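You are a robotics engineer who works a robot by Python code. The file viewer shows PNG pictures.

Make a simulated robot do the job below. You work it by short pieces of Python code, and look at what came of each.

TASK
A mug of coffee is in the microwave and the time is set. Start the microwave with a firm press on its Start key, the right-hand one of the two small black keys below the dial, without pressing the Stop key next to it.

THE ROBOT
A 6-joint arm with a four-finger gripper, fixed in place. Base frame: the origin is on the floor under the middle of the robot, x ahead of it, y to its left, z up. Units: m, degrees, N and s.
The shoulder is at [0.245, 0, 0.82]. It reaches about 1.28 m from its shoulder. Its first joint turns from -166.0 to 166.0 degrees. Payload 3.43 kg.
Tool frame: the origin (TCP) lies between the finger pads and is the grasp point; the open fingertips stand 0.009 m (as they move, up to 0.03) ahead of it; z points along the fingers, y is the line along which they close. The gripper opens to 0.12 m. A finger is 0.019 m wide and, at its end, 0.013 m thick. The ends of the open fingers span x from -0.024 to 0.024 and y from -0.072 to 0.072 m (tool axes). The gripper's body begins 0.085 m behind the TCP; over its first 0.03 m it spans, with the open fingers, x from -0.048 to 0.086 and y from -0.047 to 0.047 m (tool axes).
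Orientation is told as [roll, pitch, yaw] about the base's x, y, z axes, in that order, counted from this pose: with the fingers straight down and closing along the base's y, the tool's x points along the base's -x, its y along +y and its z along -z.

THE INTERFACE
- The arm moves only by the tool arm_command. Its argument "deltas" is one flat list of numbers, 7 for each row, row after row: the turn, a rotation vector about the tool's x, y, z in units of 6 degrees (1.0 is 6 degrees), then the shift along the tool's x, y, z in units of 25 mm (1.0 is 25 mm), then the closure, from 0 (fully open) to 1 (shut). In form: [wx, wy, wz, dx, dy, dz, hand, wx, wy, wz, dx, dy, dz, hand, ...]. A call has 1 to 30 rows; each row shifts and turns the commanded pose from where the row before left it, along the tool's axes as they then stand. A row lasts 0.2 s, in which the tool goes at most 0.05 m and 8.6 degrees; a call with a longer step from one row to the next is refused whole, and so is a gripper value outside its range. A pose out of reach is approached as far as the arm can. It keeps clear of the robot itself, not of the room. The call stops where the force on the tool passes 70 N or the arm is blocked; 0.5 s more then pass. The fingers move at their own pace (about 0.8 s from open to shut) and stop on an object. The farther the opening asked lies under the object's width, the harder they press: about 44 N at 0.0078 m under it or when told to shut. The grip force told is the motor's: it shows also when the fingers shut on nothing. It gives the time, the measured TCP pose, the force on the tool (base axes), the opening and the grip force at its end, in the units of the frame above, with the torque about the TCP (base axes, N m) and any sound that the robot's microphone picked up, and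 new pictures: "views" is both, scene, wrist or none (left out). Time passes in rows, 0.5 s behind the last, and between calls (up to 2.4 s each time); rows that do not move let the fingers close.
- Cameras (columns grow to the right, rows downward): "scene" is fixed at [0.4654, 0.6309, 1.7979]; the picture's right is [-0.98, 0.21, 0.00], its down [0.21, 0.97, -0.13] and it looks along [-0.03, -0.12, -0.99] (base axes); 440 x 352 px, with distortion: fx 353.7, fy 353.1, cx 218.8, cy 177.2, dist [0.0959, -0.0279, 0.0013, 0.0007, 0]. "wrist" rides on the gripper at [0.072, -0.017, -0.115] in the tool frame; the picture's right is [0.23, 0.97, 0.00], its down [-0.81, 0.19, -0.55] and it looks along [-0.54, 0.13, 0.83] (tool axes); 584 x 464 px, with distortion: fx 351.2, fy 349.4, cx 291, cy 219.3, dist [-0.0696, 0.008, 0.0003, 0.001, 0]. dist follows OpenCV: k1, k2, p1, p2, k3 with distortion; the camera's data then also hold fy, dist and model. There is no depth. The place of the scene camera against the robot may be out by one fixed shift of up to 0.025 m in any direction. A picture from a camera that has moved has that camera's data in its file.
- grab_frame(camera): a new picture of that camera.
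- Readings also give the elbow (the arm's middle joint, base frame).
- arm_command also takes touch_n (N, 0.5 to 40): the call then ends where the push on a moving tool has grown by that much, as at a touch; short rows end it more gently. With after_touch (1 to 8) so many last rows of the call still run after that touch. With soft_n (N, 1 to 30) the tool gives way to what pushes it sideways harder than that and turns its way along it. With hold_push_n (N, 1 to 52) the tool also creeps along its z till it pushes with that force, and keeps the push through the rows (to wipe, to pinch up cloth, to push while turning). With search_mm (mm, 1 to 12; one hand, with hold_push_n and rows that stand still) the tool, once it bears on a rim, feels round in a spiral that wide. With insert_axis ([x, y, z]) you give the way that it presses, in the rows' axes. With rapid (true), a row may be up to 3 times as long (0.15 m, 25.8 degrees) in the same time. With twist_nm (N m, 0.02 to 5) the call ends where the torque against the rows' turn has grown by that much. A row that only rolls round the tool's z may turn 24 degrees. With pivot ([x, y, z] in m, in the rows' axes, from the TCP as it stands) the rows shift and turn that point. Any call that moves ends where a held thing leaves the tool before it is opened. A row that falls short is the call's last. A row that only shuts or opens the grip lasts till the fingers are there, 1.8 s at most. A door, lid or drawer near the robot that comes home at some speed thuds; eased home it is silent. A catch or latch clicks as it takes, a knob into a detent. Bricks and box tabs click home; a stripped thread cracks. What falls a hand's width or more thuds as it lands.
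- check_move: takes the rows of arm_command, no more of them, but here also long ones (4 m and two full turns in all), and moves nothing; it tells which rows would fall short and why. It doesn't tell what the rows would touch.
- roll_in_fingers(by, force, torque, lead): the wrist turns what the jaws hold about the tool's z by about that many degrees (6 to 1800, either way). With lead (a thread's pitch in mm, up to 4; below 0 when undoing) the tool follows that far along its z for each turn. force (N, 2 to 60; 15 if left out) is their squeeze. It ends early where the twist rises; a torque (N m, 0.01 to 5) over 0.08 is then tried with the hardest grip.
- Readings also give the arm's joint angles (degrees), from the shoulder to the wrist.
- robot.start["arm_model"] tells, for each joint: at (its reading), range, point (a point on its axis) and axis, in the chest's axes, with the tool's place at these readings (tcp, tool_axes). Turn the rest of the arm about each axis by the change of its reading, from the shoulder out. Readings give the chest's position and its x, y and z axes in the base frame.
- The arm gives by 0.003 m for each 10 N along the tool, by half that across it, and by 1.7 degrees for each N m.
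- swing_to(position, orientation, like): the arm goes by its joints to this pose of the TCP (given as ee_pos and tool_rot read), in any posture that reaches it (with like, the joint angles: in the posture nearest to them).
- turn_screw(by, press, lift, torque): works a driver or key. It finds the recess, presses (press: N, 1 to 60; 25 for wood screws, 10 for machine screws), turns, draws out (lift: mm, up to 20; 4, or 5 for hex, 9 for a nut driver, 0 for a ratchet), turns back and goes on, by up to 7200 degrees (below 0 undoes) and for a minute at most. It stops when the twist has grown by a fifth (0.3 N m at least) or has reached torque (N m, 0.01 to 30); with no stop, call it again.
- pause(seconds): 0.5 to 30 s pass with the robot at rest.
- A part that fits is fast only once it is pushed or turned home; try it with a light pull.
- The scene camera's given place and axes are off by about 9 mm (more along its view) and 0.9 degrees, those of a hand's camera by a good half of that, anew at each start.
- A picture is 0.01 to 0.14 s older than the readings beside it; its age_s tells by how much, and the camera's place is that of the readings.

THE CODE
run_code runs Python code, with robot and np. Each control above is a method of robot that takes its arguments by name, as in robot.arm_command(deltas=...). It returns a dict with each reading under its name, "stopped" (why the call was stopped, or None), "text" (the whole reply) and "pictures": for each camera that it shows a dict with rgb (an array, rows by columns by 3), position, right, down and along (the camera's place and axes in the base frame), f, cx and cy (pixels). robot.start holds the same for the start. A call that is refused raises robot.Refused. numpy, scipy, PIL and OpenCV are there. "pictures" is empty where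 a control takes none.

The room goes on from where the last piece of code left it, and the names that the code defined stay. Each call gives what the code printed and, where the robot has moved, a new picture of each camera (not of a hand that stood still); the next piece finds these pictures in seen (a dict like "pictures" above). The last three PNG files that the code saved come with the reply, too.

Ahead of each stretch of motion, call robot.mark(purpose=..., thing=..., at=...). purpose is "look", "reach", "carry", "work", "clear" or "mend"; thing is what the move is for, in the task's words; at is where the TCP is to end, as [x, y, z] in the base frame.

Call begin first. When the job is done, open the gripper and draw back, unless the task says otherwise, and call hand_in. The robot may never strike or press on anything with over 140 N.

Request:
begin()

```text
The code runs in /workdir/runs/start0.
time: 0.0
ee_pos: [0.4657, 0.2671, 1.127]
tool_rot: [0.2, 0.0, 0.1]
wrist_force: [0.6, -1.0, 0.0]
torque: [0.01, -0.03, 0.02]
gripper_width: 0.1195
grasp_force: 0.1
joint angles: [-52.8, -23.1, 0.0, 77.2, -0.5, 89.4, 52.8]
elbow: [0.1299, -0.1564, 1.2768]
chest position: [0.2559, -0.0, 0.8166]
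chest axes: [[0.9999, -0.0004, -0.0132], [0.0004, 1.0, 0.0], [0.0132, 0.0, 0.9999]]
at 0 s; pictures: scene, wrist
```

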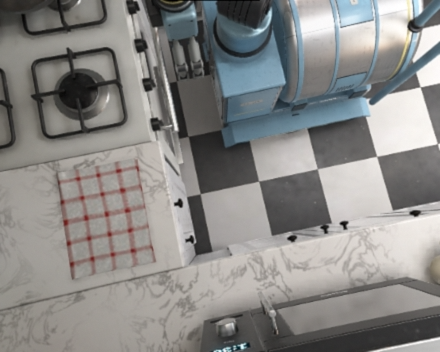

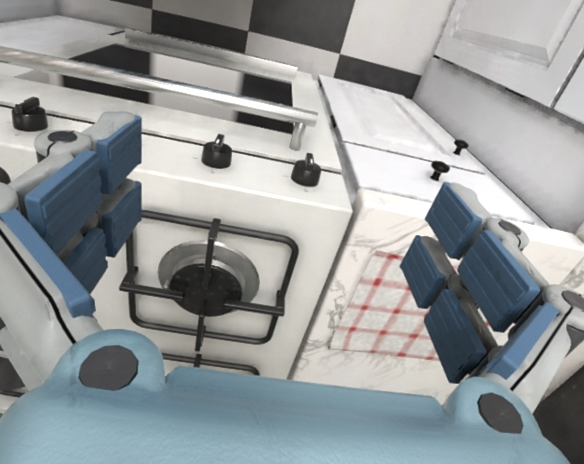

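```python
import cv2, json
from PIL import Image
s=robot.start
for k,v in s.items():
    if k!='pictures': print(k, v)
for c,p in s['pictures'].items():
    print(c,{k:v for k,v in p.items() if k!='rgb'})
sc=s['pictures']['scene']['rgb']
Image.fromarray(sc).resize((1320,1056),Image.LANCZOS).save('scene_big.png')
Image.fromarray(sc[270:352,180:340]).resize((1280,656),Image.LANCZOS).save('scene_crop.png')
```

```text
stopped None
text time: 0.0
ee_pos: [0.4657, 0.2671, 1.127]
tool_rot: [0.2, 0.0, 0.1]
wrist_force: [0.6, -1.0, 0.0]
torque: [0.01, -0.03, 0.02]
gripper_width: 0.1195
grasp_force: 0.1
joint angles: [-52.8, -23.1, 0.0, 77.2, -0.5, 89.4, 52.8]
elbow: [0.1299, -0.1564, 1.2768]
chest position: [0.2559, -0.0, 0.8166]
chest axes: [[0.9999, -0.0004, -0.0132], [0.0004, 1.0, 0.0], [0.0132, 0.0, 0.9999]]
time 0.0
ee_pos [0.4657, 0.2671, 1.127]
tool_rot [0.2, 0.0, 0.1]
wrist_force [0.6, -1.0, 0.0]
torque [0.01, -0.03, 0.02]
gripper_width 0.1195
grasp_force 0.1
joint angles [-52.8, -23.1, 0.0, 77.2, -0.5, 89.4, 52.8]
elbow [0.1299, -0.1564, 1.2768]
chest position [0.2559, -0.0, 0.8166]
chest axes [[0.9999, -0.0004, -0.0132], [0.0004, 1.0, 0.0], [0.0132, 0.0, 0.9999]]
arm_model {'at': [-52.77, -23.12, 0.0, 77.17, -0.46, 89.39, 52.76], 'range': [[-164.0, 164.0], [-52.0, 84.0], [0.0, 0.0], [28.0, 167.0], [-164.0, 164.0], [-115.0, 115.0], [-172.0, 172.0]], 'point': [[-0.0088, 0.0, -0.1566], [-0.0109, 0.0, 0.0034], [-0.0482, -0.0467, 0.1404], [-0.1353, -0.1558, 0.46], [0.124, 0.1872, 0.5615], [0.1845, 0.2668, 0.5623], [0.1862, 0.2671, 0.4973]], 'axis': [[0.0132, 0.0, -0.9999], [0.0, 0.0, 0.0], [0.0, 0.0, 0.0], [0.0, 0.0, 0.0], [0.6049, 0.7962, 0.008], [-0.796, 0.605, -0.0185], [0.026, 0.0036, -0.9997]], 'slides': [False, False, False, False, False, False, False], 'tcp': [0.1908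, 0.2677, 0.3194], 'tool_axes': [[-0.9997, -0.0002, -0.026], [-0.0002, 1.0, 0.0036], [0.026, 0.0036, -0.9997]]}
scene {'position': array([0.4654, 0.6309, 1.7979]), 'right': array([-0.9772,  0.2123,  0.    ]), 'down': array([ 0.2107,  0.9695, -0.1255]), 'along': array([-0.0266, -0.1226, -0.9921]), 'f': 353.7, 'cx': 218.8, 'cy': 177.2, 'fy': 353.1, 'dist': array([ 0.0959, -0.0279,  0.0013,  0.0007,  0.    ]), 'model': 'radial', 'age_s': 0.059}
wrist {'position': array([0.3926, 0.2492, 1.2411]), 'right': array([-0.2311,  0.9729,  0.004 ]), 'down': array([0.8112, 0.1904, 0.5529]), 'along': array([ 0.5372,  0.1311, -0.8332]), 'f': 351.2, 'cx': 291.0, 'cy': 219.3, 'fy': 349.4, 'dist': array([-0.0696,  0.008 ,  0.0003,  0.001 ,  0.    ]), 'model': 'radial', 'age_s': 0.047}
at 0 s; pictures: scene_big.png, scene_crop.png
```

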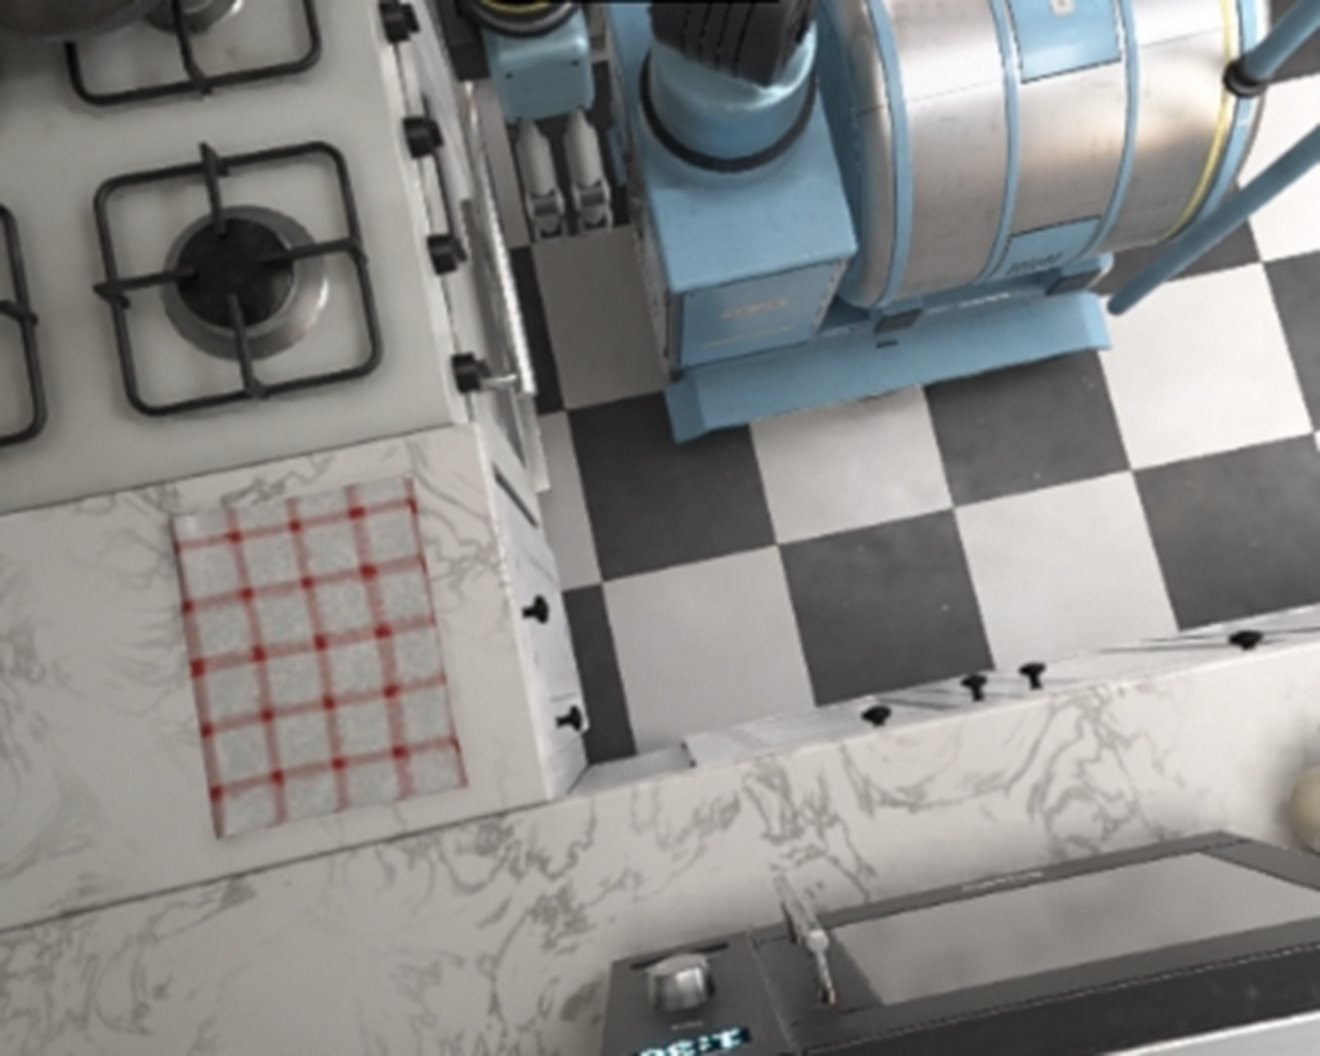

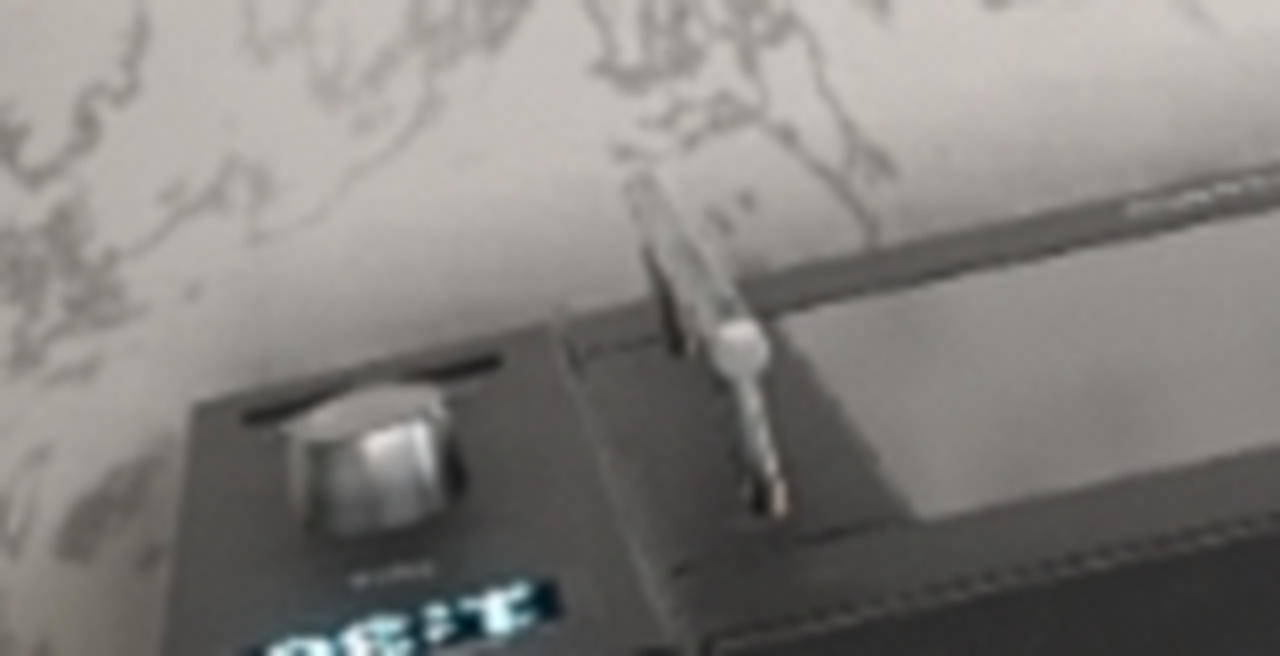

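```python
from scipy.spatial.transform import Rotation as Rot
np.set_printoptions(precision=4,suppress=True)
def Kof(p): return np.array([[p['f'],0,p['cx']],[0,p['fy'],p['cy']],[0,0,1]])
def ray(p,u,v):
    xy=cv2.undistortPoints(np.array([[[u,v]]],float),Kof(p),np.array(p['dist']))[0,0]
    d=xy[0]*np.array(p['right'])+xy[1]*np.array(p['down'])+np.array(p['along'])
    return np.array(p['position']),d/np.linalg.norm(d)
def onplane(p,u,v,ax,val):
    o,d=ray(p,u,v); return o+d*(val-o[ax])/d[ax]
def tri(rs):
    A=np.zeros((3,3));b=np.zeros(3)
    for o,d in rs:
        M=np.eye(3)-np.outer(d,d);A+=M;b+=M@o
    x=np.linalg.solve(A,b)
    return x,[np.linalg.norm(np.cross(x-o,d)) for o,d in rs]
def proj(p,X):
    X=np.atleast_2d(X)-np.array(p['position'])
    C=np.stack([X@np.array(p['right']),X@np.array(p['down']),X@np.array(p['along'])],1)
    return cv2.projectPoints(C,np.zeros(3),np.zeros(3),Kof(p),np.array(p['dist']))[0][:,0]
S0=s['pictures']['scene'];W0=s['pictures']['wrist']
for name,a,b in [('knob',(156,124),(306,174)),('knob2',(147.5,84),(217,156)),('corner',(157.5,141),(358,192)),('burner',(78,88),(207,285)),('towel',(137,159),(374,252)),('drawerknob',(181,202.5),(440,166))]:
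    print(name,tri([ray(S0,*a),ray(W0,*b)]))
for z in (0.85,0.9,0.92):
    print(z)
    for name,a in [('panel bl',(204,320.5)),('panel br',(249,309.5)),('mw far',(408,277)),('counter corner',(184,266)),('counter edge',(439,214)),('keyL',(210,322)),('keyR',(242.5,315))]:
        print(' ',name,onplane(S0,*a,2,z))
Image.fromarray(W0['rgb']).resize((1168,928),Image.LANCZOS).save('w.png')
```

```text
knob (array([0.5845, 0.3206, 0.8201]), [np.float64(0.004939718382745529), np.float64(0.0049397183827453285)])
knob2 (array([0.5831, 0.2037, 0.8276]), [np.float64(0.004261949791679598), np.float64(0.004261949791679605)])
corner (array([0.5816, 0.3822, 0.8556]), [np.float64(4.999543759086824e-05), np.float64(4.999543759072017e-05)])
burner (array([0.7483, 0.2149, 0.8961]), [np.float64(0.0030188927410818175), np.float64(0.0030188927410819758)])
towel (array([0.6423, 0.4236, 0.8865]), [np.float64(0.004241697476868568), np.float64(0.004241697476868379)])
drawerknob (array([0.5685, 0.5477, 0.7161]), [np.float64(0.0030671726854840757), np.float64(0.003067172685483846)])
0.85
  panel bl [0.5544 0.8636 0.85  ]
  panel br [0.4371 0.862  0.85  ]
  mw far [0.0261 0.8644 0.85  ]
  counter corner [0.5779 0.7222 0.85  ]
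  counter edge [-0.0951  0.7277  0.85  ]
  keyL [0.5403 0.8703 0.85  ]
  keyR [0.4563 0.8714 0.85  ]
0.9
  panel bl [0.5498 0.8513 0.9   ]
  panel br [0.4386 0.8499 0.9   ]
  mw far [0.0493 0.8521 0.9   ]
  counter corner [0.572  0.7174 0.9   ]
  counter edge [-0.0656  0.7226  0.9   ]
  keyL [0.5364 0.8576 0.9   ]
  keyR [0.4567 0.8587 0.9   ]
0.92
  panel bl [0.5479 0.8464 0.92  ]
  panel br [0.4392 0.845  0.92  ]
  mw far [0.0586 0.8471 0.92  ]
  counter corner [0.5696 0.7155 0.92  ]
  counter edge [-0.0537  0.7206  0.92  ]
  keyL [0.5348 0.8526 0.92  ]
  keyR [0.4569 0.8536 0.92  ]
at 0 s; pictures: w.png
```

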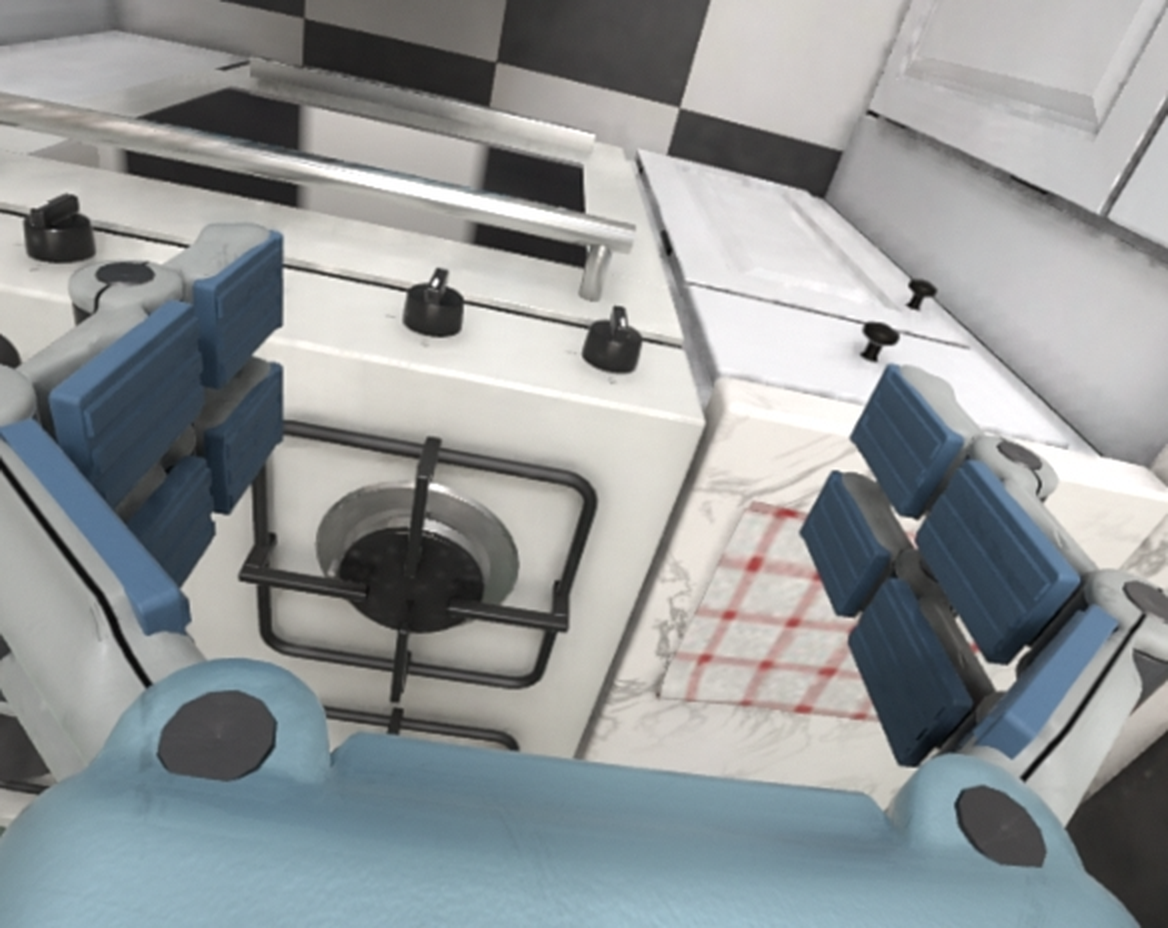

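```python
from scipy.optimize import least_squares
am=s['arm_model']; q0=np.array(am['at']); P=np.array(am['point']); AX=np.array(am['axis'])
h=np.cross(-AX[0],AX[4]); h/=np.linalg.norm(h)
AX[1]=h; AX[3]=-h   # guess: joint 2 leans forward when positive, joint 4 opens the elbow
CP=np.array(s['chest position']); CA=np.array(s['chest axes']).T
def fk(q):
    R=np.eye(3);t=np.zeros(3);pts=[]
    for i in range(7):
        pts.append(R@P[i]+t)
        if i==2: continue
        Ri=Rot.from_rotvec(AX[i]/np.linalg.norm(AX[i])*np.radians(q[i]-q0[i])).as_matrix()
        t=t+R@(P[i]-Ri@P[i]); R=R@Ri
    return CP+CA@(R@np.array(am['tcp'])+t), CA@R@np.array(am['tool_axes']).T, np.array([CP+CA@p for p in pts])
R0=np.diag([-1.,1,-1])
def Rof(rpy): return Rot.from_euler('xyz',rpy,degrees=True).as_matrix()@R0
def ik(p,R,qi):
    idx=[0,1,3,4,5,6]
    def f(x):
        q=np.zeros(7);q[idx]=x
        a,b,_=fk(q); return np.r_[(a-p)*5,Rot.from_matrix(b@R.T).as_rotvec()]
    r=least_squares(f,np.array(qi,float)[idx]); q=np.zeros(7);q[idx]=r.x; return q,r.cost
print(fk(q0))
for pitch in (20,25,30):
  for yaw in (0,-8,-15):
    R=Rof([90-pitch,0,yaw]); pf=np.array([0.53,0.83,0.93])
    print(pitch,yaw,[ik(pf-d*R[:,2],R,[-70,10,80,0,-20,90])[0].round(0) for d in (0,0.07,0.15)])
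R=Rof([68,0,-8]); pa=np.array([0.51,0.68,1.0])
qa,_=ik(pa,R,[-70,10,80,0,-20,90]); print(qa)
for t in np.linspace(0,1,9):
    a,b,pts=fk(q0+(qa-q0)*t); print(a,b[:,2],pts[3])
for name,a in [('dial top',(228,337)),('disp',(230,348)),('handlefoot',(276,333))]:
    print(name,onplane(S0,*a,1,0.853))
```

```text
(array([0.451 , 0.2676, 1.1334]), array([[-0.9999,  0.0002,  0.0128],
       [ 0.0002,  1.    ,  0.0036],
       [-0.0128,  0.0036, -0.9999]]), array([[ 0.245 ,  0.    ,  0.6601],
       [ 0.245 ,  0.    ,  0.8201],
       [ 0.2095, -0.0467,  0.9576],
       [ 0.1266, -0.1557,  1.2783],
       [ 0.3874,  0.1872,  1.3764],
       [ 0.4479,  0.2667,  1.3764],
       [ 0.4488,  0.267 ,  1.3114]]))
Traceback (most recent call last):
  File "code3", line 27, in <module>
    print(pitch,yaw,[ik(pf-d*R[:,2],R,[-70,10,80,0,-20,90])[0].round(0) for d in (0,0.07,0.15)])
                     ~~^^^^^^^^^^^^^^^^^^^^^^^^^^^^^^^^^^^^
  File "code3", line 22, in ik
    r=least_squares(f,np.array(qi,float)[idx]); q=np.zeros(7);q[idx]=r.x; return q,r.cost
                      ~~~~~~~~~~~~~~~~~~^^^^^
IndexError: index 6 is out of bounds for axis 0 with size 6
at 0 s; pictures: none, as the robot has not moved
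```

```python
qi=[-70,10,0,80,0,-20,90]
for pitch in (20,25,30):
  for yaw in (0,-8,-15):
    R=Rof([90-pitch,0,yaw]); pf=np.array([0.53,0.83,0.93])
    print(pitch,yaw,[ik(pf-d*R[:,2],R,qi)[0].round(0) for d in (0,0.07,0.15)])
R=Rof([68,0,-8]); pa=np.array([0.51,0.68,1.0])
qa,_=ik(pa,R,qi); print(qa)
for t in np.linspace(0,1,9):
    a,b,pts=fk(q0+(qa-q0)*t); print(a,b[:,2],pts[3])
for name,a in [('dial top',(228,337)),('disp',(230,348)),('handlefoot',(276,333))]:
    print(name,onplane(S0,*a,1,0.853))
```

```text
20 0 [array([-65.,  23.,   0.,  84., -55., -29., 132.]), array([-62.,  16.,   0.,  76., -59., -31., 135.]), array([-58.,   7.,   0.,  70., -66., -33., 140.])]
20 -8 [array([-67.,  22.,   0.,  82., -36., -24., 119.]), array([-66.,  14.,   0.,  74., -40., -24., 121.]), array([-63.,   5.,   0.,  67., -47., -24., 127.])]
20 -15 [array([-70.,  22.,   0.,  81., -14., -21., 101.]), array([-69.,  13.,   0.,  74., -16., -21., 103.]), array([-68.,   4.,   0.,  66., -20., -19., 106.])]
25 0 [array([-65.,  23.,   0.,  85., -66., -25., 143.]), array([-62.,  15.,   0.,  79., -71., -26., 147.]), array([-59.,   7.,   0.,  73., -79., -28., 153.])]
25 -8 [array([-67.,  22.,   0.,  84., -48., -18., 130.]), array([-66.,  14.,   0.,  77., -53., -18., 135.]), array([-64.,   5.,   0.,  70., -64., -18., 144.])]
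25 -15 [array([-70.,  21.,   0.,  83., -20., -14., 107.]), array([-69.,  13.,   0.,  76., -24., -13., 111.]), array([-68.,   4.,   0.,  69., -33., -11., 119.])]
30 0 [array([-65.,  23.,   0.,  88., -82., -21., 159.]), array([-63.,  15.,   0.,  82., -88., -23., 163.]), array([-60.,   7.,   0.,  76., -96., -26., 170.])]
30 -8 [array([-68.,  22.,   0.,  86., -68., -13., 150.]), array([-66.,  14.,   0.,  80., -77., -14., 158.]), array([-64.,   5.,   0.,  74., -91., -15., 171.])]
30 -15 [array([-70.,  21.,   0.,  86., -37.,  -7., 125.]), array([-69.,  13.,   0.,  79., -50.,  -7., 136.]), array([-69.,   4.,   0.,  73., -80.,  -6., 167.])]
[-62.9343   2.694    0.      67.6699 -56.4946 -21.3276 137.2102]
[0.451  0.2676 1.1334] [ 0.0128  0.0036 -0.9999] [ 0.1266 -0.1557  1.2783]
[0.5105 0.3136 1.1083] [ 0.2045  0.0676 -0.9766] [ 0.1454 -0.1372  1.2886]
[0.5615 0.363  1.0905] [ 0.373   0.1521 -0.9153] [ 0.1637 -0.1175  1.2974]
[0.5996 0.4172 1.078 ] [ 0.4993  0.2633 -0.8255] [ 0.1812 -0.0967  1.3047]
[0.6208 0.4757 1.0679] [ 0.5669  0.4001 -0.7201] [ 0.198  -0.0748  1.3105]
[0.6225 0.536  1.0571] [ 0.5644  0.5528 -0.6131] [ 0.2139 -0.052   1.3147]
[0.6036 0.5938 1.0429] [ 0.4868  0.7047 -0.5162] [ 0.2289 -0.0284  1.3173]
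[0.565  0.6437 1.0239] [ 0.3376  0.834  -0.4365] [ 0.2428 -0.0041  1.3183]
[0.51 0.68 1.  ] [ 0.129   0.9182 -0.3746] [0.2557 0.0208 1.3178]
dial top [0.4953 0.853  1.0546]
disp [0.4932 0.853  1.1166]
handlefoot [0.4046 0.853  1.0936]
at 0 s; pictures: none, as the robot has not moved
```

```python
pa=np.array([0.50,0.68,0.995]); ra=[70,0,-11]
qa,_=ik(pa,Rof(ra),qi); print(qa)
robot.mark(purpose="reach",thing="microwave Start key",at=pa.tolist())
r=robot.swing_to(position=pa.tolist(),orientation=ra,like=qa.tolist())
print(r['text'])
```

```text
[-65.1367   2.1889   0.      65.6206 -39.5147 -20.7646 122.8042]
time: 3.3
ee_pos: [0.4987, 0.68, 0.9949]
tool_rot: [69.9, 0.2, -11.2]
wrist_force: [1.3, -0.2, -1.0]
torque: [-0.01, 0.06, 0.01]
gripper_width: 0.1195
grasp_force: 0.1
joint angles: [-66.7, 2.5, 0.0, 121.9, 29.6, 23.2, 57.7]
elbow: [0.2541, 0.0201, 1.3171]
chest position: [0.2555, 0.0001, 0.8166]
chest axes: [[0.9999, -0.0003, -0.0132], [0.0003, 1.0, -0.0001], [0.0132, 0.0001, 0.9999]]
at 3 s; pictures: scene, wrist
```

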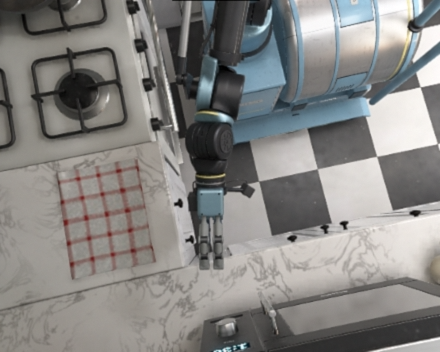

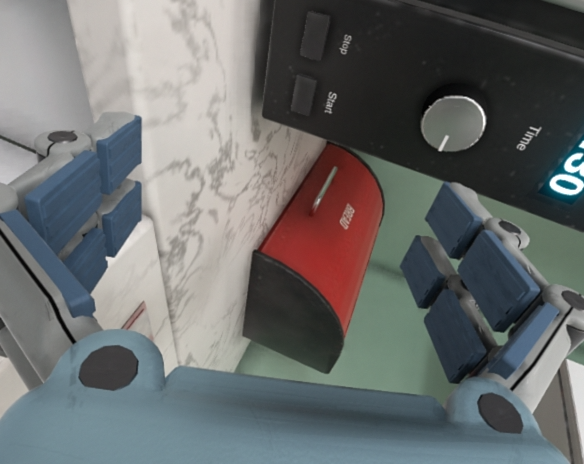

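```python
W1=seen['wrist'];S1=seen['scene']; r1=r
print({k:v for k,v in W1.items() if k!='rgb'})
def avg(cam,n=6):
    out=[]
    for i in range(n):
        g=robot.grab_frame(camera=cam); p=g['pictures'][cam]; out.append(p['rgb'].astype(float))
    p=dict(p);p['rgb']=np.mean(out,0); return p
def crop(p,x0,y0,x1,y1,k,name,gam=1.0,pts=None,step=10):
    im=np.asarray(p['rgb'],float)[y0:y1,x0:x1]
    im=(255*(im/255)**gam).astype(np.float32)
    im=np.clip(cv2.resize(im,None,fx=k,fy=k,interpolation=cv2.INTER_CUBIC),0,255).astype(np.uint8).copy()
    for x in range((x0//step+1)*step,x1,step):
        X=int((x-x0+.5)*k); cv2.line(im,(X,0),(X,8),(255,255,0),1); cv2.putText(im,str(x),(X-12,20),0,0.4,(255,255,0),1)
    for y in range((y0//step+1)*step,y1,step):
        Y=int((y-y0+.5)*k); cv2.line(im,(0,Y),(8,Y),(255,255,0),1); cv2.putText(im,str(y),(10,Y+4),0,0.4,(255,255,0),1)
    if pts is not None:
        for u,v in pts: cv2.circle(im,(int((u-x0+.5)*k),int((v-y0+.5)*k)),3,(255,0,0),-1)
    Image.fromarray(im).save(name)
crop(W1,250,0,380,150,7,'a.png',0.55)
crop(W1,400,70,520,190,7,'b.png',0.7)
crop(S1,180,230,300,352,8,'c.png',0.7)
```

```text
{'position': array([0.4067, 0.5824, 1.0191]), 'right': array([-0.159 ,  0.3731,  0.9141]), 'down': array([ 0.7095, -0.6007,  0.3685]), 'along': array([ 0.6866,  0.7071, -0.1691]), 'f': 351.2, 'cx': 291.0, 'cy': 219.3, 'fy': 349.4, 'dist': array([-0.0696,  0.008 ,  0.0003,  0.001 ,  0.    ]), 'model': 'radial', 'age_s': 0.052}
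at 3 s; pictures: a.png, b.png, c.png
```

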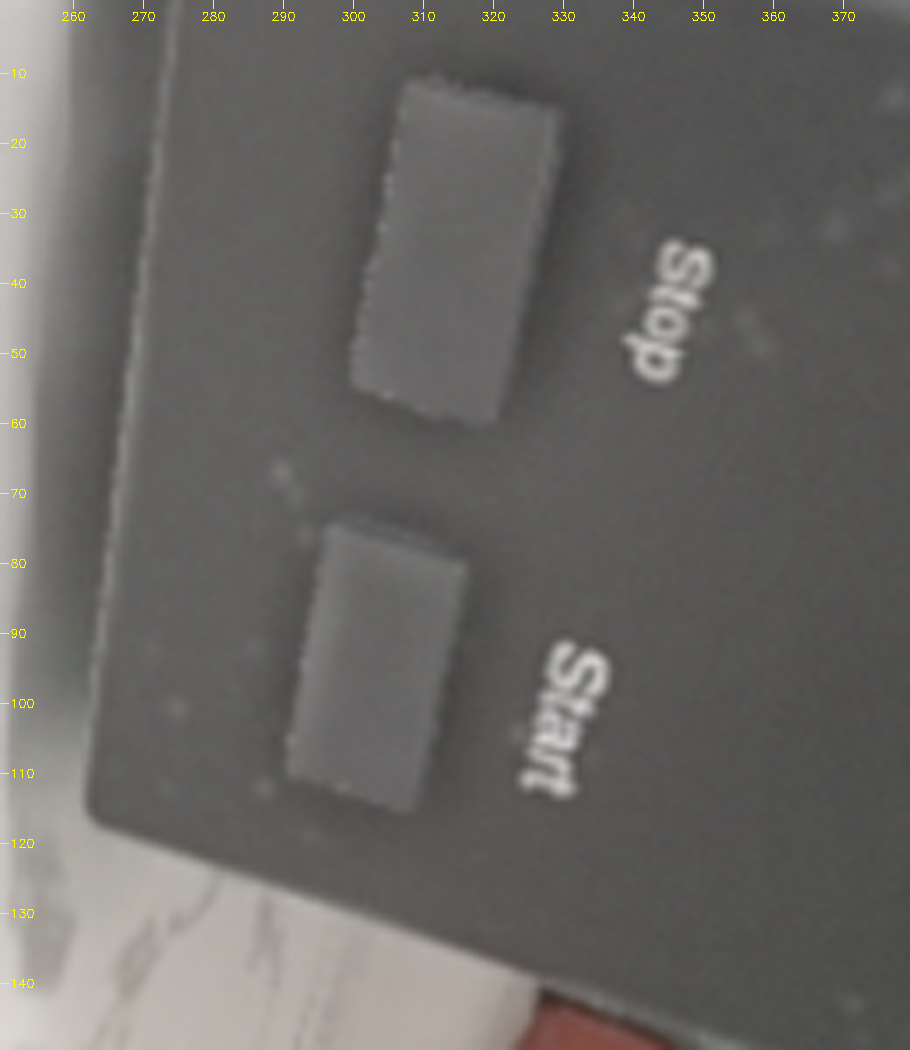

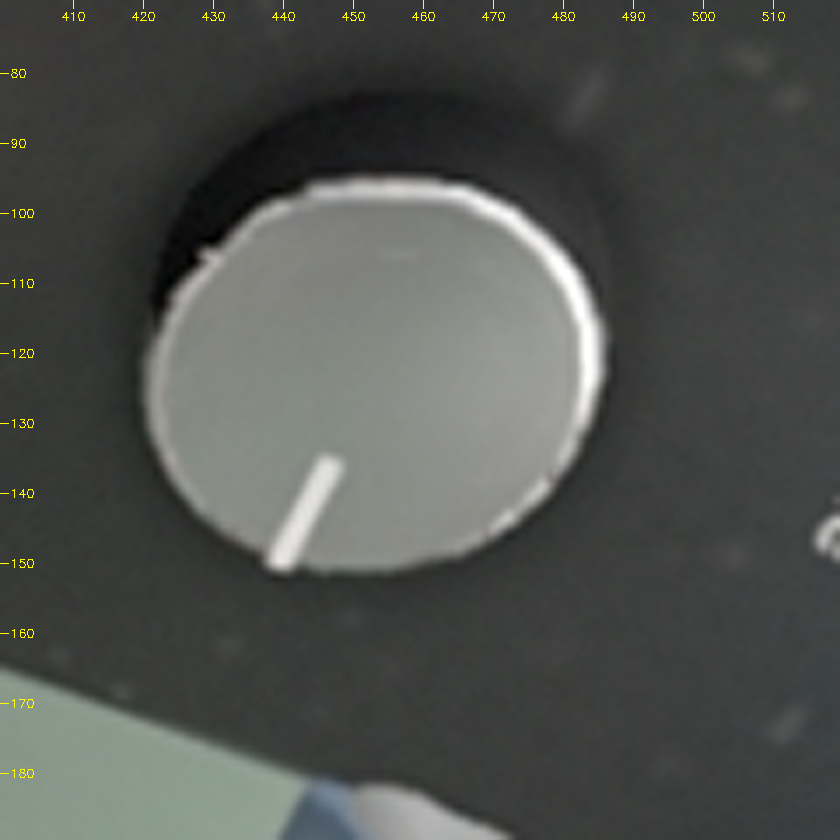

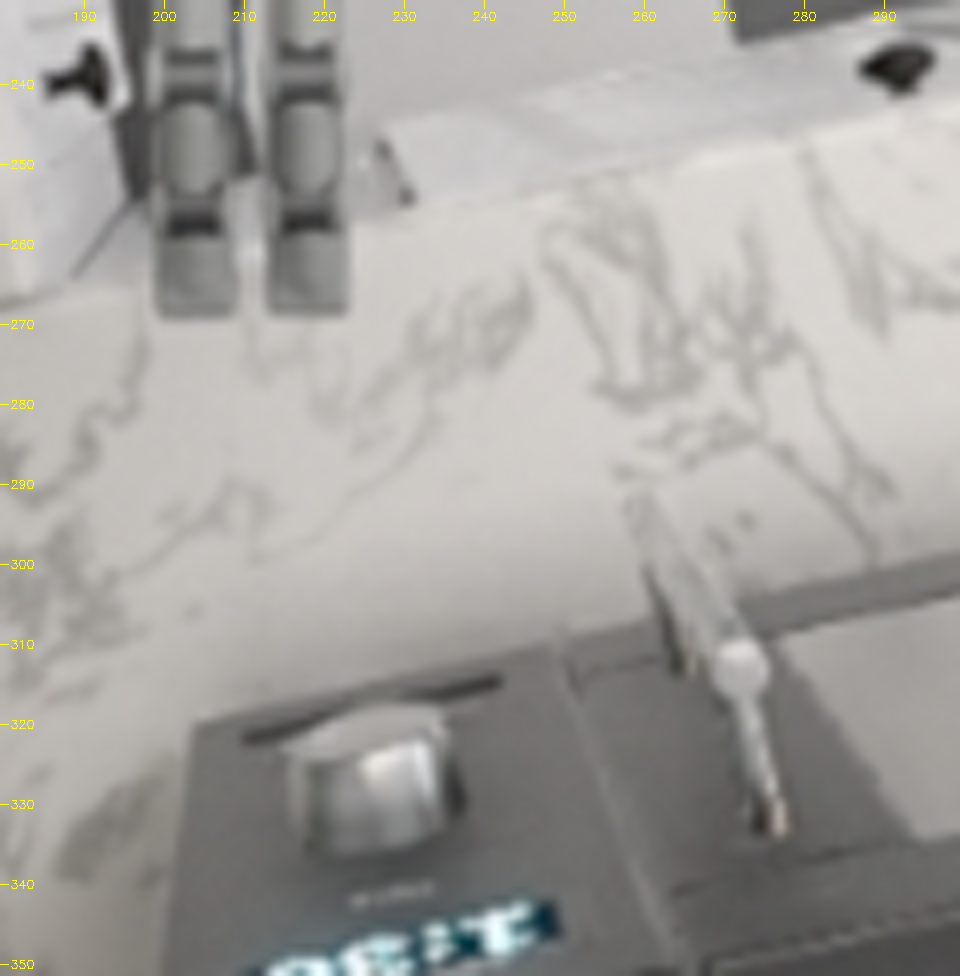

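```python
p1=np.array(r1['ee_pos']);R1=Rof(r1['tool_rot'])
for t in [(0.024,0.066,0.009),(-0.024,0.066,0.009),(0.024,0.06,0.009),(-0.024,0.06,0.009),(0.024,-0.06,0.009),(0.005,-0.06,0.009),(-0.005,-0.06,0.009),(-0.024,-0.06,0.009)]:
    X=p1+R1@np.array(t); print(t,X,proj(S1,X),proj(W1,X))
for name,a,b in [('corner',(203.7,320),(262,117)),('dial',(225.3,321),(452.7,123)),('time',(228.5,341.2),(529,138)),('startR',(210,321.5),(308.5,115.5)),('stopL',(242,314.3),(329.7,15))]:
    print(name,tri([ray(S1,*a),ray(W1,*b)]))
K1={'s_ll':(296,74.5),'s_ul':(316.5,80),'s_ur':(308.5,115.5),'s_lr':(290.3,110),'p_ll':(307,11),'p_ul':(329.7,15),'p_ur':(320.3,60.3),'p_lr':(299.3,54.5),'corner':(262,117)}
for y in (0.84,0.85,0.86):
    print(y,{k:onplane(W1,*v,1,y)[[0,2]] for k,v in K1.items()})
pts=proj(W1,[p1+R1@np.array([x,y,0.009]) for x in (0.024,0.005,-0.005,-0.024) for y in (0.06,-0.06)])
crop(W1,0,80,584,380,2,'a.png',0.8,pts,step=40)
```

```text
(0.024, 0.066, 0.009) [0.4814 0.7152 1.0539] [[219.9148 264.3949]] [[463.2797 184.9537]]
(-0.024, 0.066, 0.009) [0.5285 0.7058 1.0537] [[196.4269 264.8601]] [[413.9902 271.7709]]
(0.024, 0.06, 0.009) [0.481  0.7131 1.0482] [[219.8964 263.0347]] [[450.0283 181.793 ]]
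(-0.024, 0.06, 0.009) [0.5281 0.7038 1.0481] [[196.6002 263.4955]] [[402.3699 269.6457]]
(0.024, -0.06, 0.009) [0.4726 0.6728 0.9355] [[219.5849 239.8614]] [[142.7421 112.8823]]
(0.005, -0.06, 0.009) [0.4912 0.6691 0.9355] [[211.6552 240.0103]] [[142.0268 160.2877]]
(-0.005, -0.06, 0.009) [0.501  0.6671 0.9354] [[207.4813 240.0912]] [[141.8274 182.6237]]
(-0.024, -0.06, 0.009) [0.5197 0.6634 0.9354] [[199.549  240.2498]] [[141.69   220.7591]]
corner (array([0.5528, 0.845 , 0.9113]), [np.float64(0.00428160772816801), np.float64(0.004281607728168054)])
dial (array([0.4972, 0.822 , 1.0547]), [np.float64(0.0033079316841133424), np.float64(0.003307931684113401)])
time (array([0.4972, 0.8427, 1.1085]), [np.float64(0.00367893459736099), np.float64(0.003678934597361105)])
startR (array([0.5355, 0.8413, 0.953 ]), [np.float64(0.004044448103214669), np.float64(0.0040444481032147015)])
stopL (array([0.4609, 0.8431, 0.952 ]), [np.float64(0.0029257661841592094), np.float64(0.0029257661841591387)])
0.84 {'s_ll': array([0.51  , 0.9361]), 's_ul': array([0.5092, 0.953 ]), 's_ur': array([0.5394, 0.9527]), 's_lr': array([0.54  , 0.9365]), 'p_ll': array([0.4645, 0.936 ]), 'p_ul': array([0.4632, 0.9524]), 'p_ur': array([0.4942, 0.9526]), 'p_lr': array([0.4946, 0.936 ]), 'corner': array([0.5549, 0.9123])}
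0.85 {'s_ll': array([0.514 , 0.9329]), 's_ul': array([0.5132, 0.9504]), 's_ur': array([0.5446, 0.9501]), 's_lr': array([0.5452, 0.9333]), 'p_ll': array([0.4668, 0.9328]), 'p_ul': array([0.4653, 0.9498]), 'p_ur': array([0.4976, 0.9501]), 'p_lr': array([0.4981, 0.9327]), 'corner': array([0.5606, 0.9081])}
0.86 {'s_ll': array([0.518 , 0.9297]), 's_ul': array([0.5172, 0.9478]), 's_ur': array([0.5497, 0.9475]), 's_lr': array([0.5503, 0.9301]), 'p_ll': array([0.469 , 0.9296]), 'p_ul': array([0.4675, 0.9472]), 'p_ur': array([0.501 , 0.9475]), 'p_lr': array([0.5015, 0.9295]), 'corner': array([0.5664, 0.904 ])}
at 3 s; pictures: a.png
```

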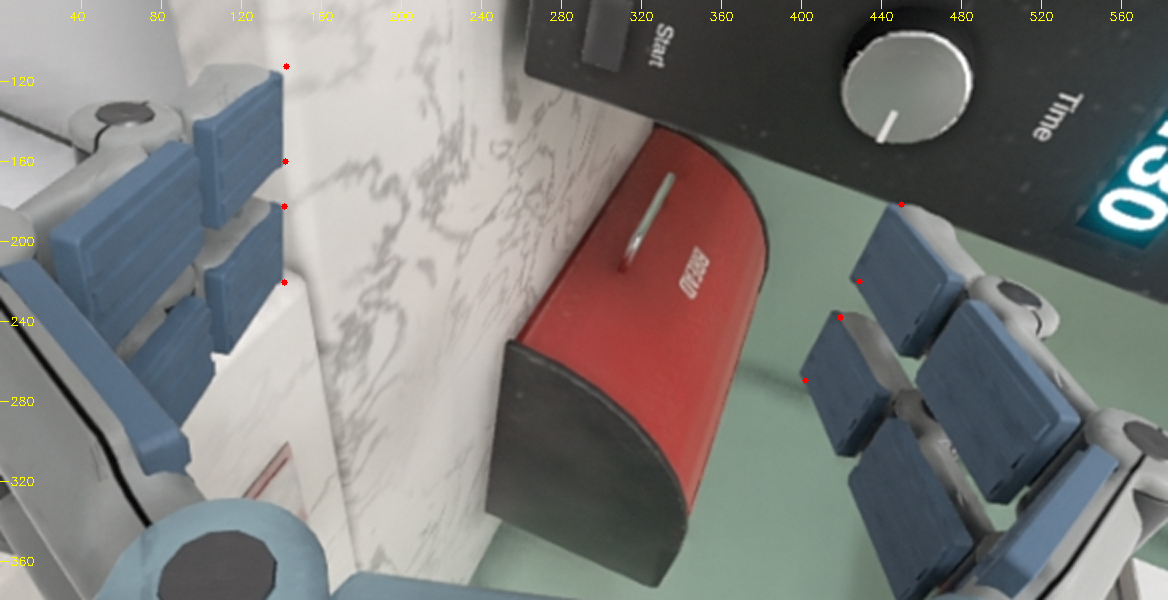

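```python
def rows_to(p_from,R_from,p_to,R_to,n,hand,ease=True):
    t=np.linspace(0,1,n+1); u=(3*t**2-2*t**3) if ease else t
    rv=Rot.from_matrix(R_from.T@R_to).as_rotvec(); out=[]
    for i in range(n):
        Ri=R_from@Rot.from_rotvec(rv*u[i]).as_matrix(); du=u[i+1]-u[i]
        out+=list(np.degrees(rv*du)/6)+list(Ri.T@((p_to-p_from)*du)/0.025)+[hand]
    return [float(x) for x in out]
c=np.array([0.021,0.007,0.03]); key=np.array([0.520,0.833,0.946])
p2=key-np.array([0,0.04,0])-R1@c; print(p2)
d=rows_to(p1,R1,p2,R1,9,1.0)
print(robot.check_move(deltas=d)['text'])
robot.mark(purpose="reach",thing="microwave Start key",at=p2.tolist())
r2=robot.arm_command(deltas=d)
print(r2['text'])
```

```text
[0.5347 0.7589 0.9497]
every row is in reach
time: 5.6
ee_pos: [0.5358, 0.7588, 0.9495]
tool_rot: [70.0, 0.3, -11.1]
wrist_force: [0.3, 0.0, -0.4]
torque: [-0.01, 0.01, -0.03]
gripper_width: 0.0
grasp_force: 34.1
joint angles: [-66.3, 14.8, 0.0, 126.4, 31.1, 23.3, 56.2]
elbow: [0.2964, 0.1189, 1.3028]
joints allow a turn about the tool's z of: [120.0, -220.0]
chest position: [0.2556, 0.0001, 0.8165]
chest axes: [[0.9999, -0.0002, -0.0133], [0.0002, 1.0, -0.0001], [0.0133, 0.0001, 0.9999]]
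at 6 s; pictures: scene, wrist
```

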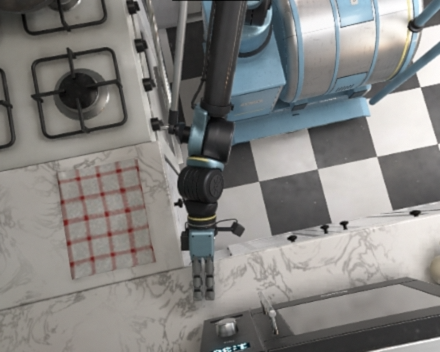

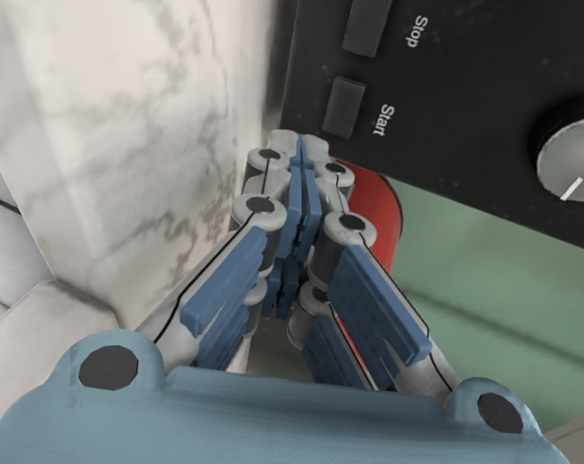

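```python
W2=avg('wrist');S2=avg('scene');p2=np.array(r2['ee_pos']);R2=Rof(r2['tool_rot'])
crop(W2,260,10,420,180,6,'a.png',0.55)
pts=proj(W2,[p2+R2@np.array([0.024,y,z]) for y in (-0.012,0,0.012) for z in (0.01,0.02,0.03)])
crop(W2,240,110,370,210,8,'b.png',0.8,pts)
crop(S2,170,250,270,352,9,'c.png',0.8)
```

```text
at 6 s; pictures: a.png, b.png, c.png
```

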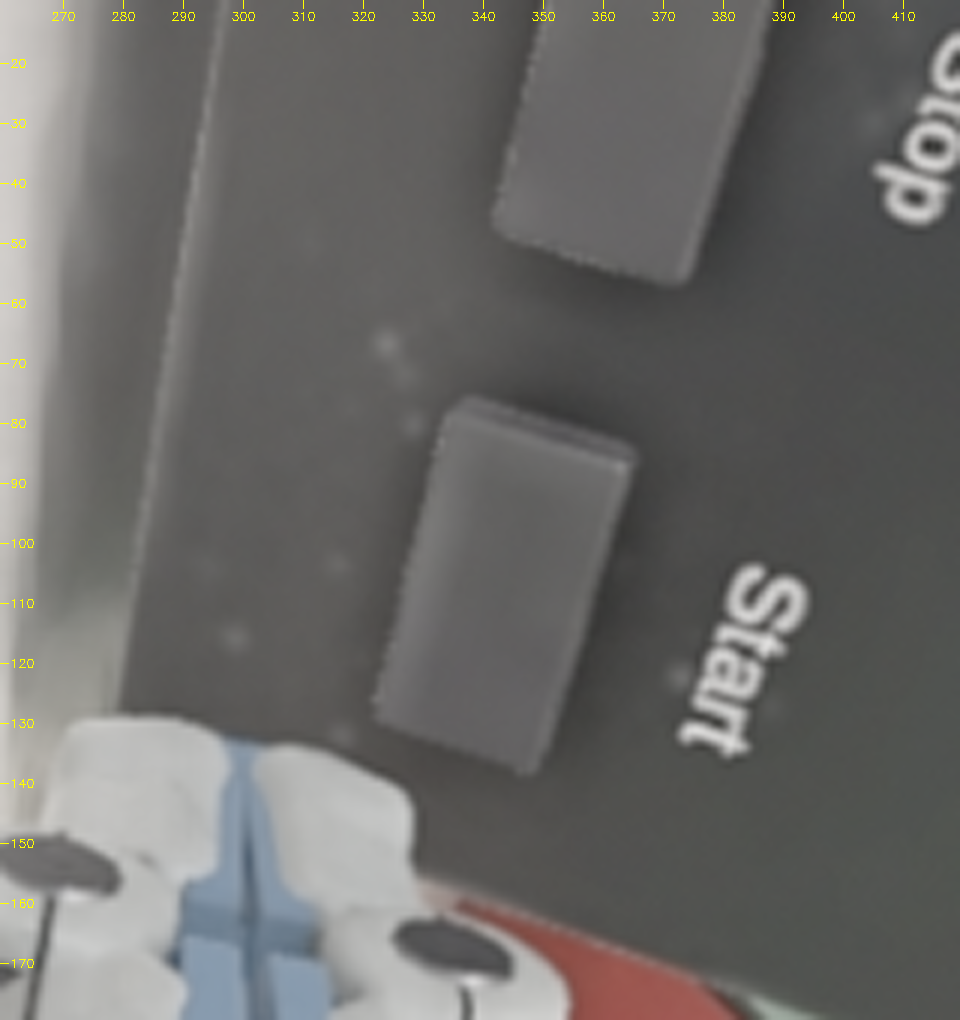

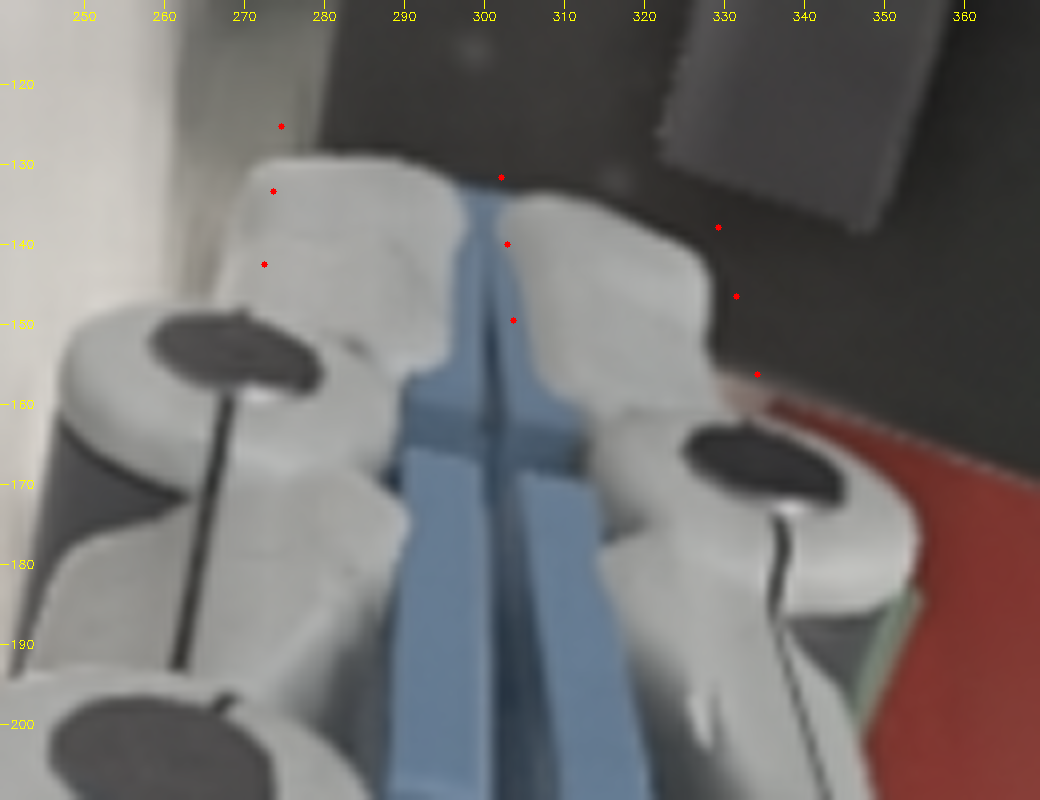

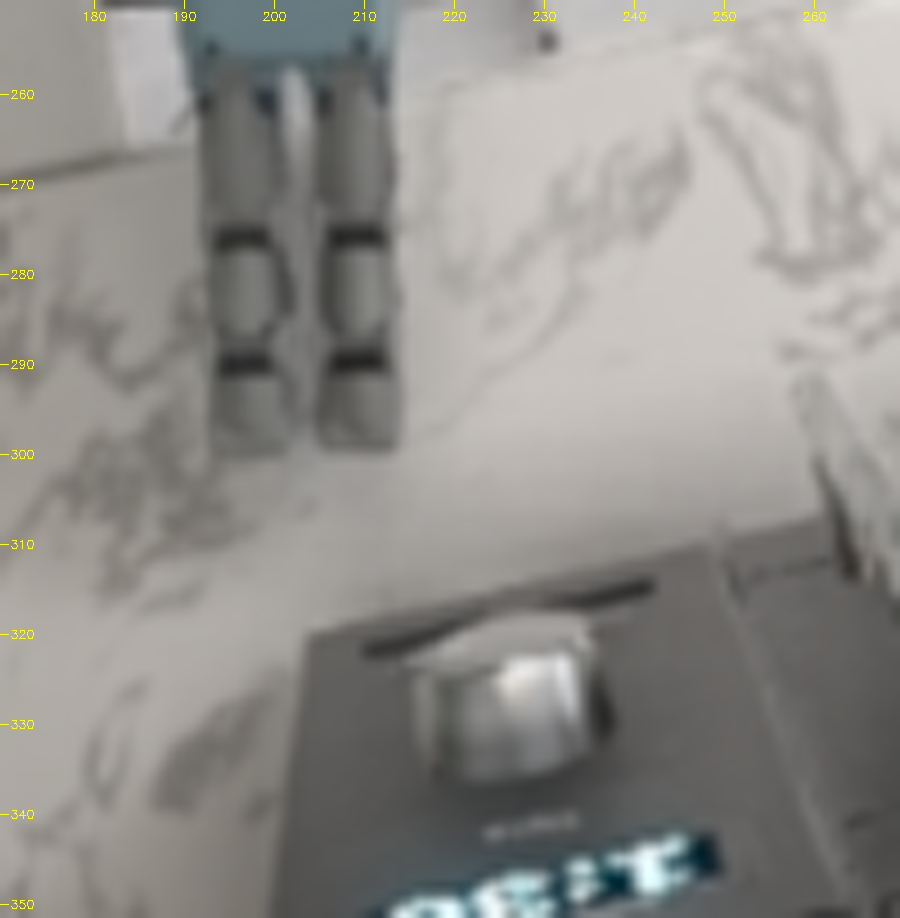

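```python
K2={'s_ll':(334,77.8),'s_ul':(365.3,87),'s_ur':(349,139),'s_lr':(321.3,129.7),'p_ur':(374.3,57.8),'p_lr':(341,48.3),'sp1':(323.8,66.7),'sp2':(298.6,115.8),'sp3':(316.7,132)}
K1.update({'sp1':(289.7,66.8),'sp2':(275,100.6),'sp3':(287.3,112.1)})
T={}
for k in K2:
    T[k],e=tri([ray(W1,*K1[k]),ray(W2,*K2[k])]); print(k,T[k],np.round(e,4))
kc=np.mean([T[k] for k in ('s_ll','s_ul','s_ur','s_lr')],0);print('key',kc)
# fingertip outline in the tool frame, on the plane x=0.024
for uv in [(299.5,133),(310,133.7),(320,138),(327,142),(328,148),(271,131)]:
    o,dv=ray(W2,*uv); o=R2.T@(o-p2); dv=R2.T@dv; X=o+dv*(0.0235-o[0])/dv[0]; print(uv,X,p2+R2@X)
for n,uv,z in [('tipL',(213.7,299.7),0.949),('tipLr',(204.8,299.7),0.949),('tipR',(193,300.2),0.949),('keyR',(210,321.3),0.954),('stopL',(242,314),0.954)]:
    print(n,onplane(S2,*uv,2,z))
```

```text
s_ll [0.5064 0.8309 0.9391] [0.0001 0.0001]
s_ul [0.5067 0.833  0.9548] [0.0002 0.0002]
s_ur [0.5346 0.8301 0.9551] [0.0003 0.0003]
s_lr [0.5364 0.8328 0.9388] [0.0001 0.0001]
p_ur [0.492  0.8323 0.9547] [0.0004 0.0004]
p_lr [0.4924 0.8325 0.9385] [0.0003 0.0003]
sp1 [0.504  0.8351 0.9318] [0.0002 0.0002]
sp2 [0.5335 0.8341 0.9242] [0.0001 0.0001]
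sp3 [0.5394 0.8338 0.9363] [0. 0.]
key [0.521  0.8317 0.9469]
(299.5, 133) [ 0.0235 -0.0011  0.0289] [0.5178 0.7896 0.9387]
(310, 133.7) [0.0235 0.0036 0.0311] [0.5186 0.7932 0.9424]
(320, 138) [0.0235 0.0079 0.0285] [0.5184 0.7923 0.9473]
(327, 142) [0.0235 0.0107 0.0256] [0.5181 0.7905 0.9509]
(328, 148) [0.0235 0.0105 0.0188] [0.5168 0.7842 0.9531]
(271, 131) [ 0.0235 -0.0132  0.0235] [0.516  0.7806 0.9292]
tipL [0.5143 0.8004 0.949 ]
tipLr [0.5342 0.796  0.949 ]
tipR [0.5608 0.7913 0.949 ]
keyR [0.5318 0.8426 0.954 ]
stopL [0.4579 0.8427 0.954 ]
at 6 s; pictures: none, as the robot has not moved
```

```python
steps=[np.array([-0.002/6,0.0049,0.0018/6])]*6+[np.array([0,0.003,0])]+[np.array([0,0.002,0])]*11
back=[np.zeros(3)]+[np.array([0,-v,0]) for v in (0.004,0.008,0.012,0.010,0.006)]
d=[]
for st in steps+back: d+=[0,0,0]+[float(x) for x in R2.T@st/0.025]+[1.0]
robot.mark(purpose="work",thing="microwave Start key",at=(p2+np.array([-0.002,0.042,0.0018])).tolist())
r3=robot.arm_command(deltas=d,touch_n=15,after_touch=len(back))
print(r3['text'])
```

```text
time: 10.9
ee_pos: [0.5334, 0.7635, 0.9523]
tool_rot: [69.9, 0.3, -11.1]
wrist_force: [0.3, 0.2, 0.8]
torque: [0.0, -0.03, 0.0]
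gripper_width: 0.0
grasp_force: 34.5
joint angles: [-66.7, 15.0, 0.0, 125.9, 30.1, 23.2, 57.3]
elbow: [0.2949, 0.1189, 1.3024]
joints allow a turn about the tool's z of: [110.0, -230.0]
a touch in row 16; it went on from row 19
chest position: [0.2556, 0.0001, 0.8166]
chest axes: [[0.9999, -0.0001, -0.0133], [0.0001, 1.0, -0.0001], [0.0133, 0.0001, 0.9999]]
heard: click
at 11 s; pictures: scene, wrist
```

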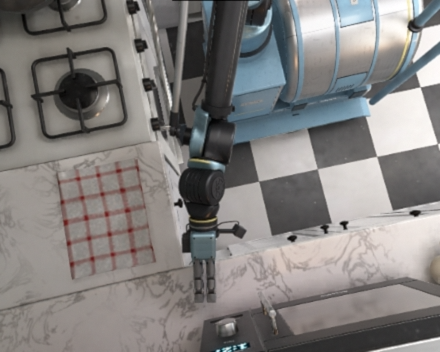

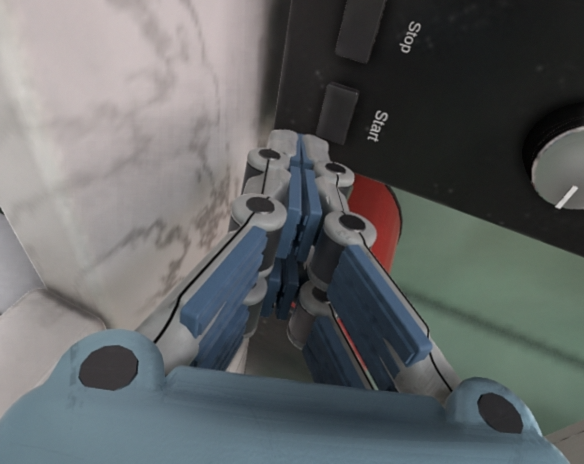

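```python
S3=seen['scene']
g=robot.grab_frame(camera='scene'); print(g['text'])
ims=[cv2.resize(np.asarray(p['rgb'],np.float32)[325:352,195:275][::-1,::-1].copy(),None,fx=11,fy=11,interpolation=cv2.INTER_CUBIC) for p in (S2,S3,g['pictures']['scene'])]
Image.fromarray(np.clip(np.vstack(ims),0,255).astype(np.uint8)).save('a.png')
ims=[cv2.resize(np.asarray(p['rgb'],np.float32)[262:352,190:440],None,fx=4,fy=4,interpolation=cv2.INTER_CUBIC) for p in (S2,S3)]
Image.fromarray(np.clip(np.vstack(ims),0,255).astype(np.uint8)).save('b.png')
```

```text
taken
at 14 s; pictures: a.png, b.png
```

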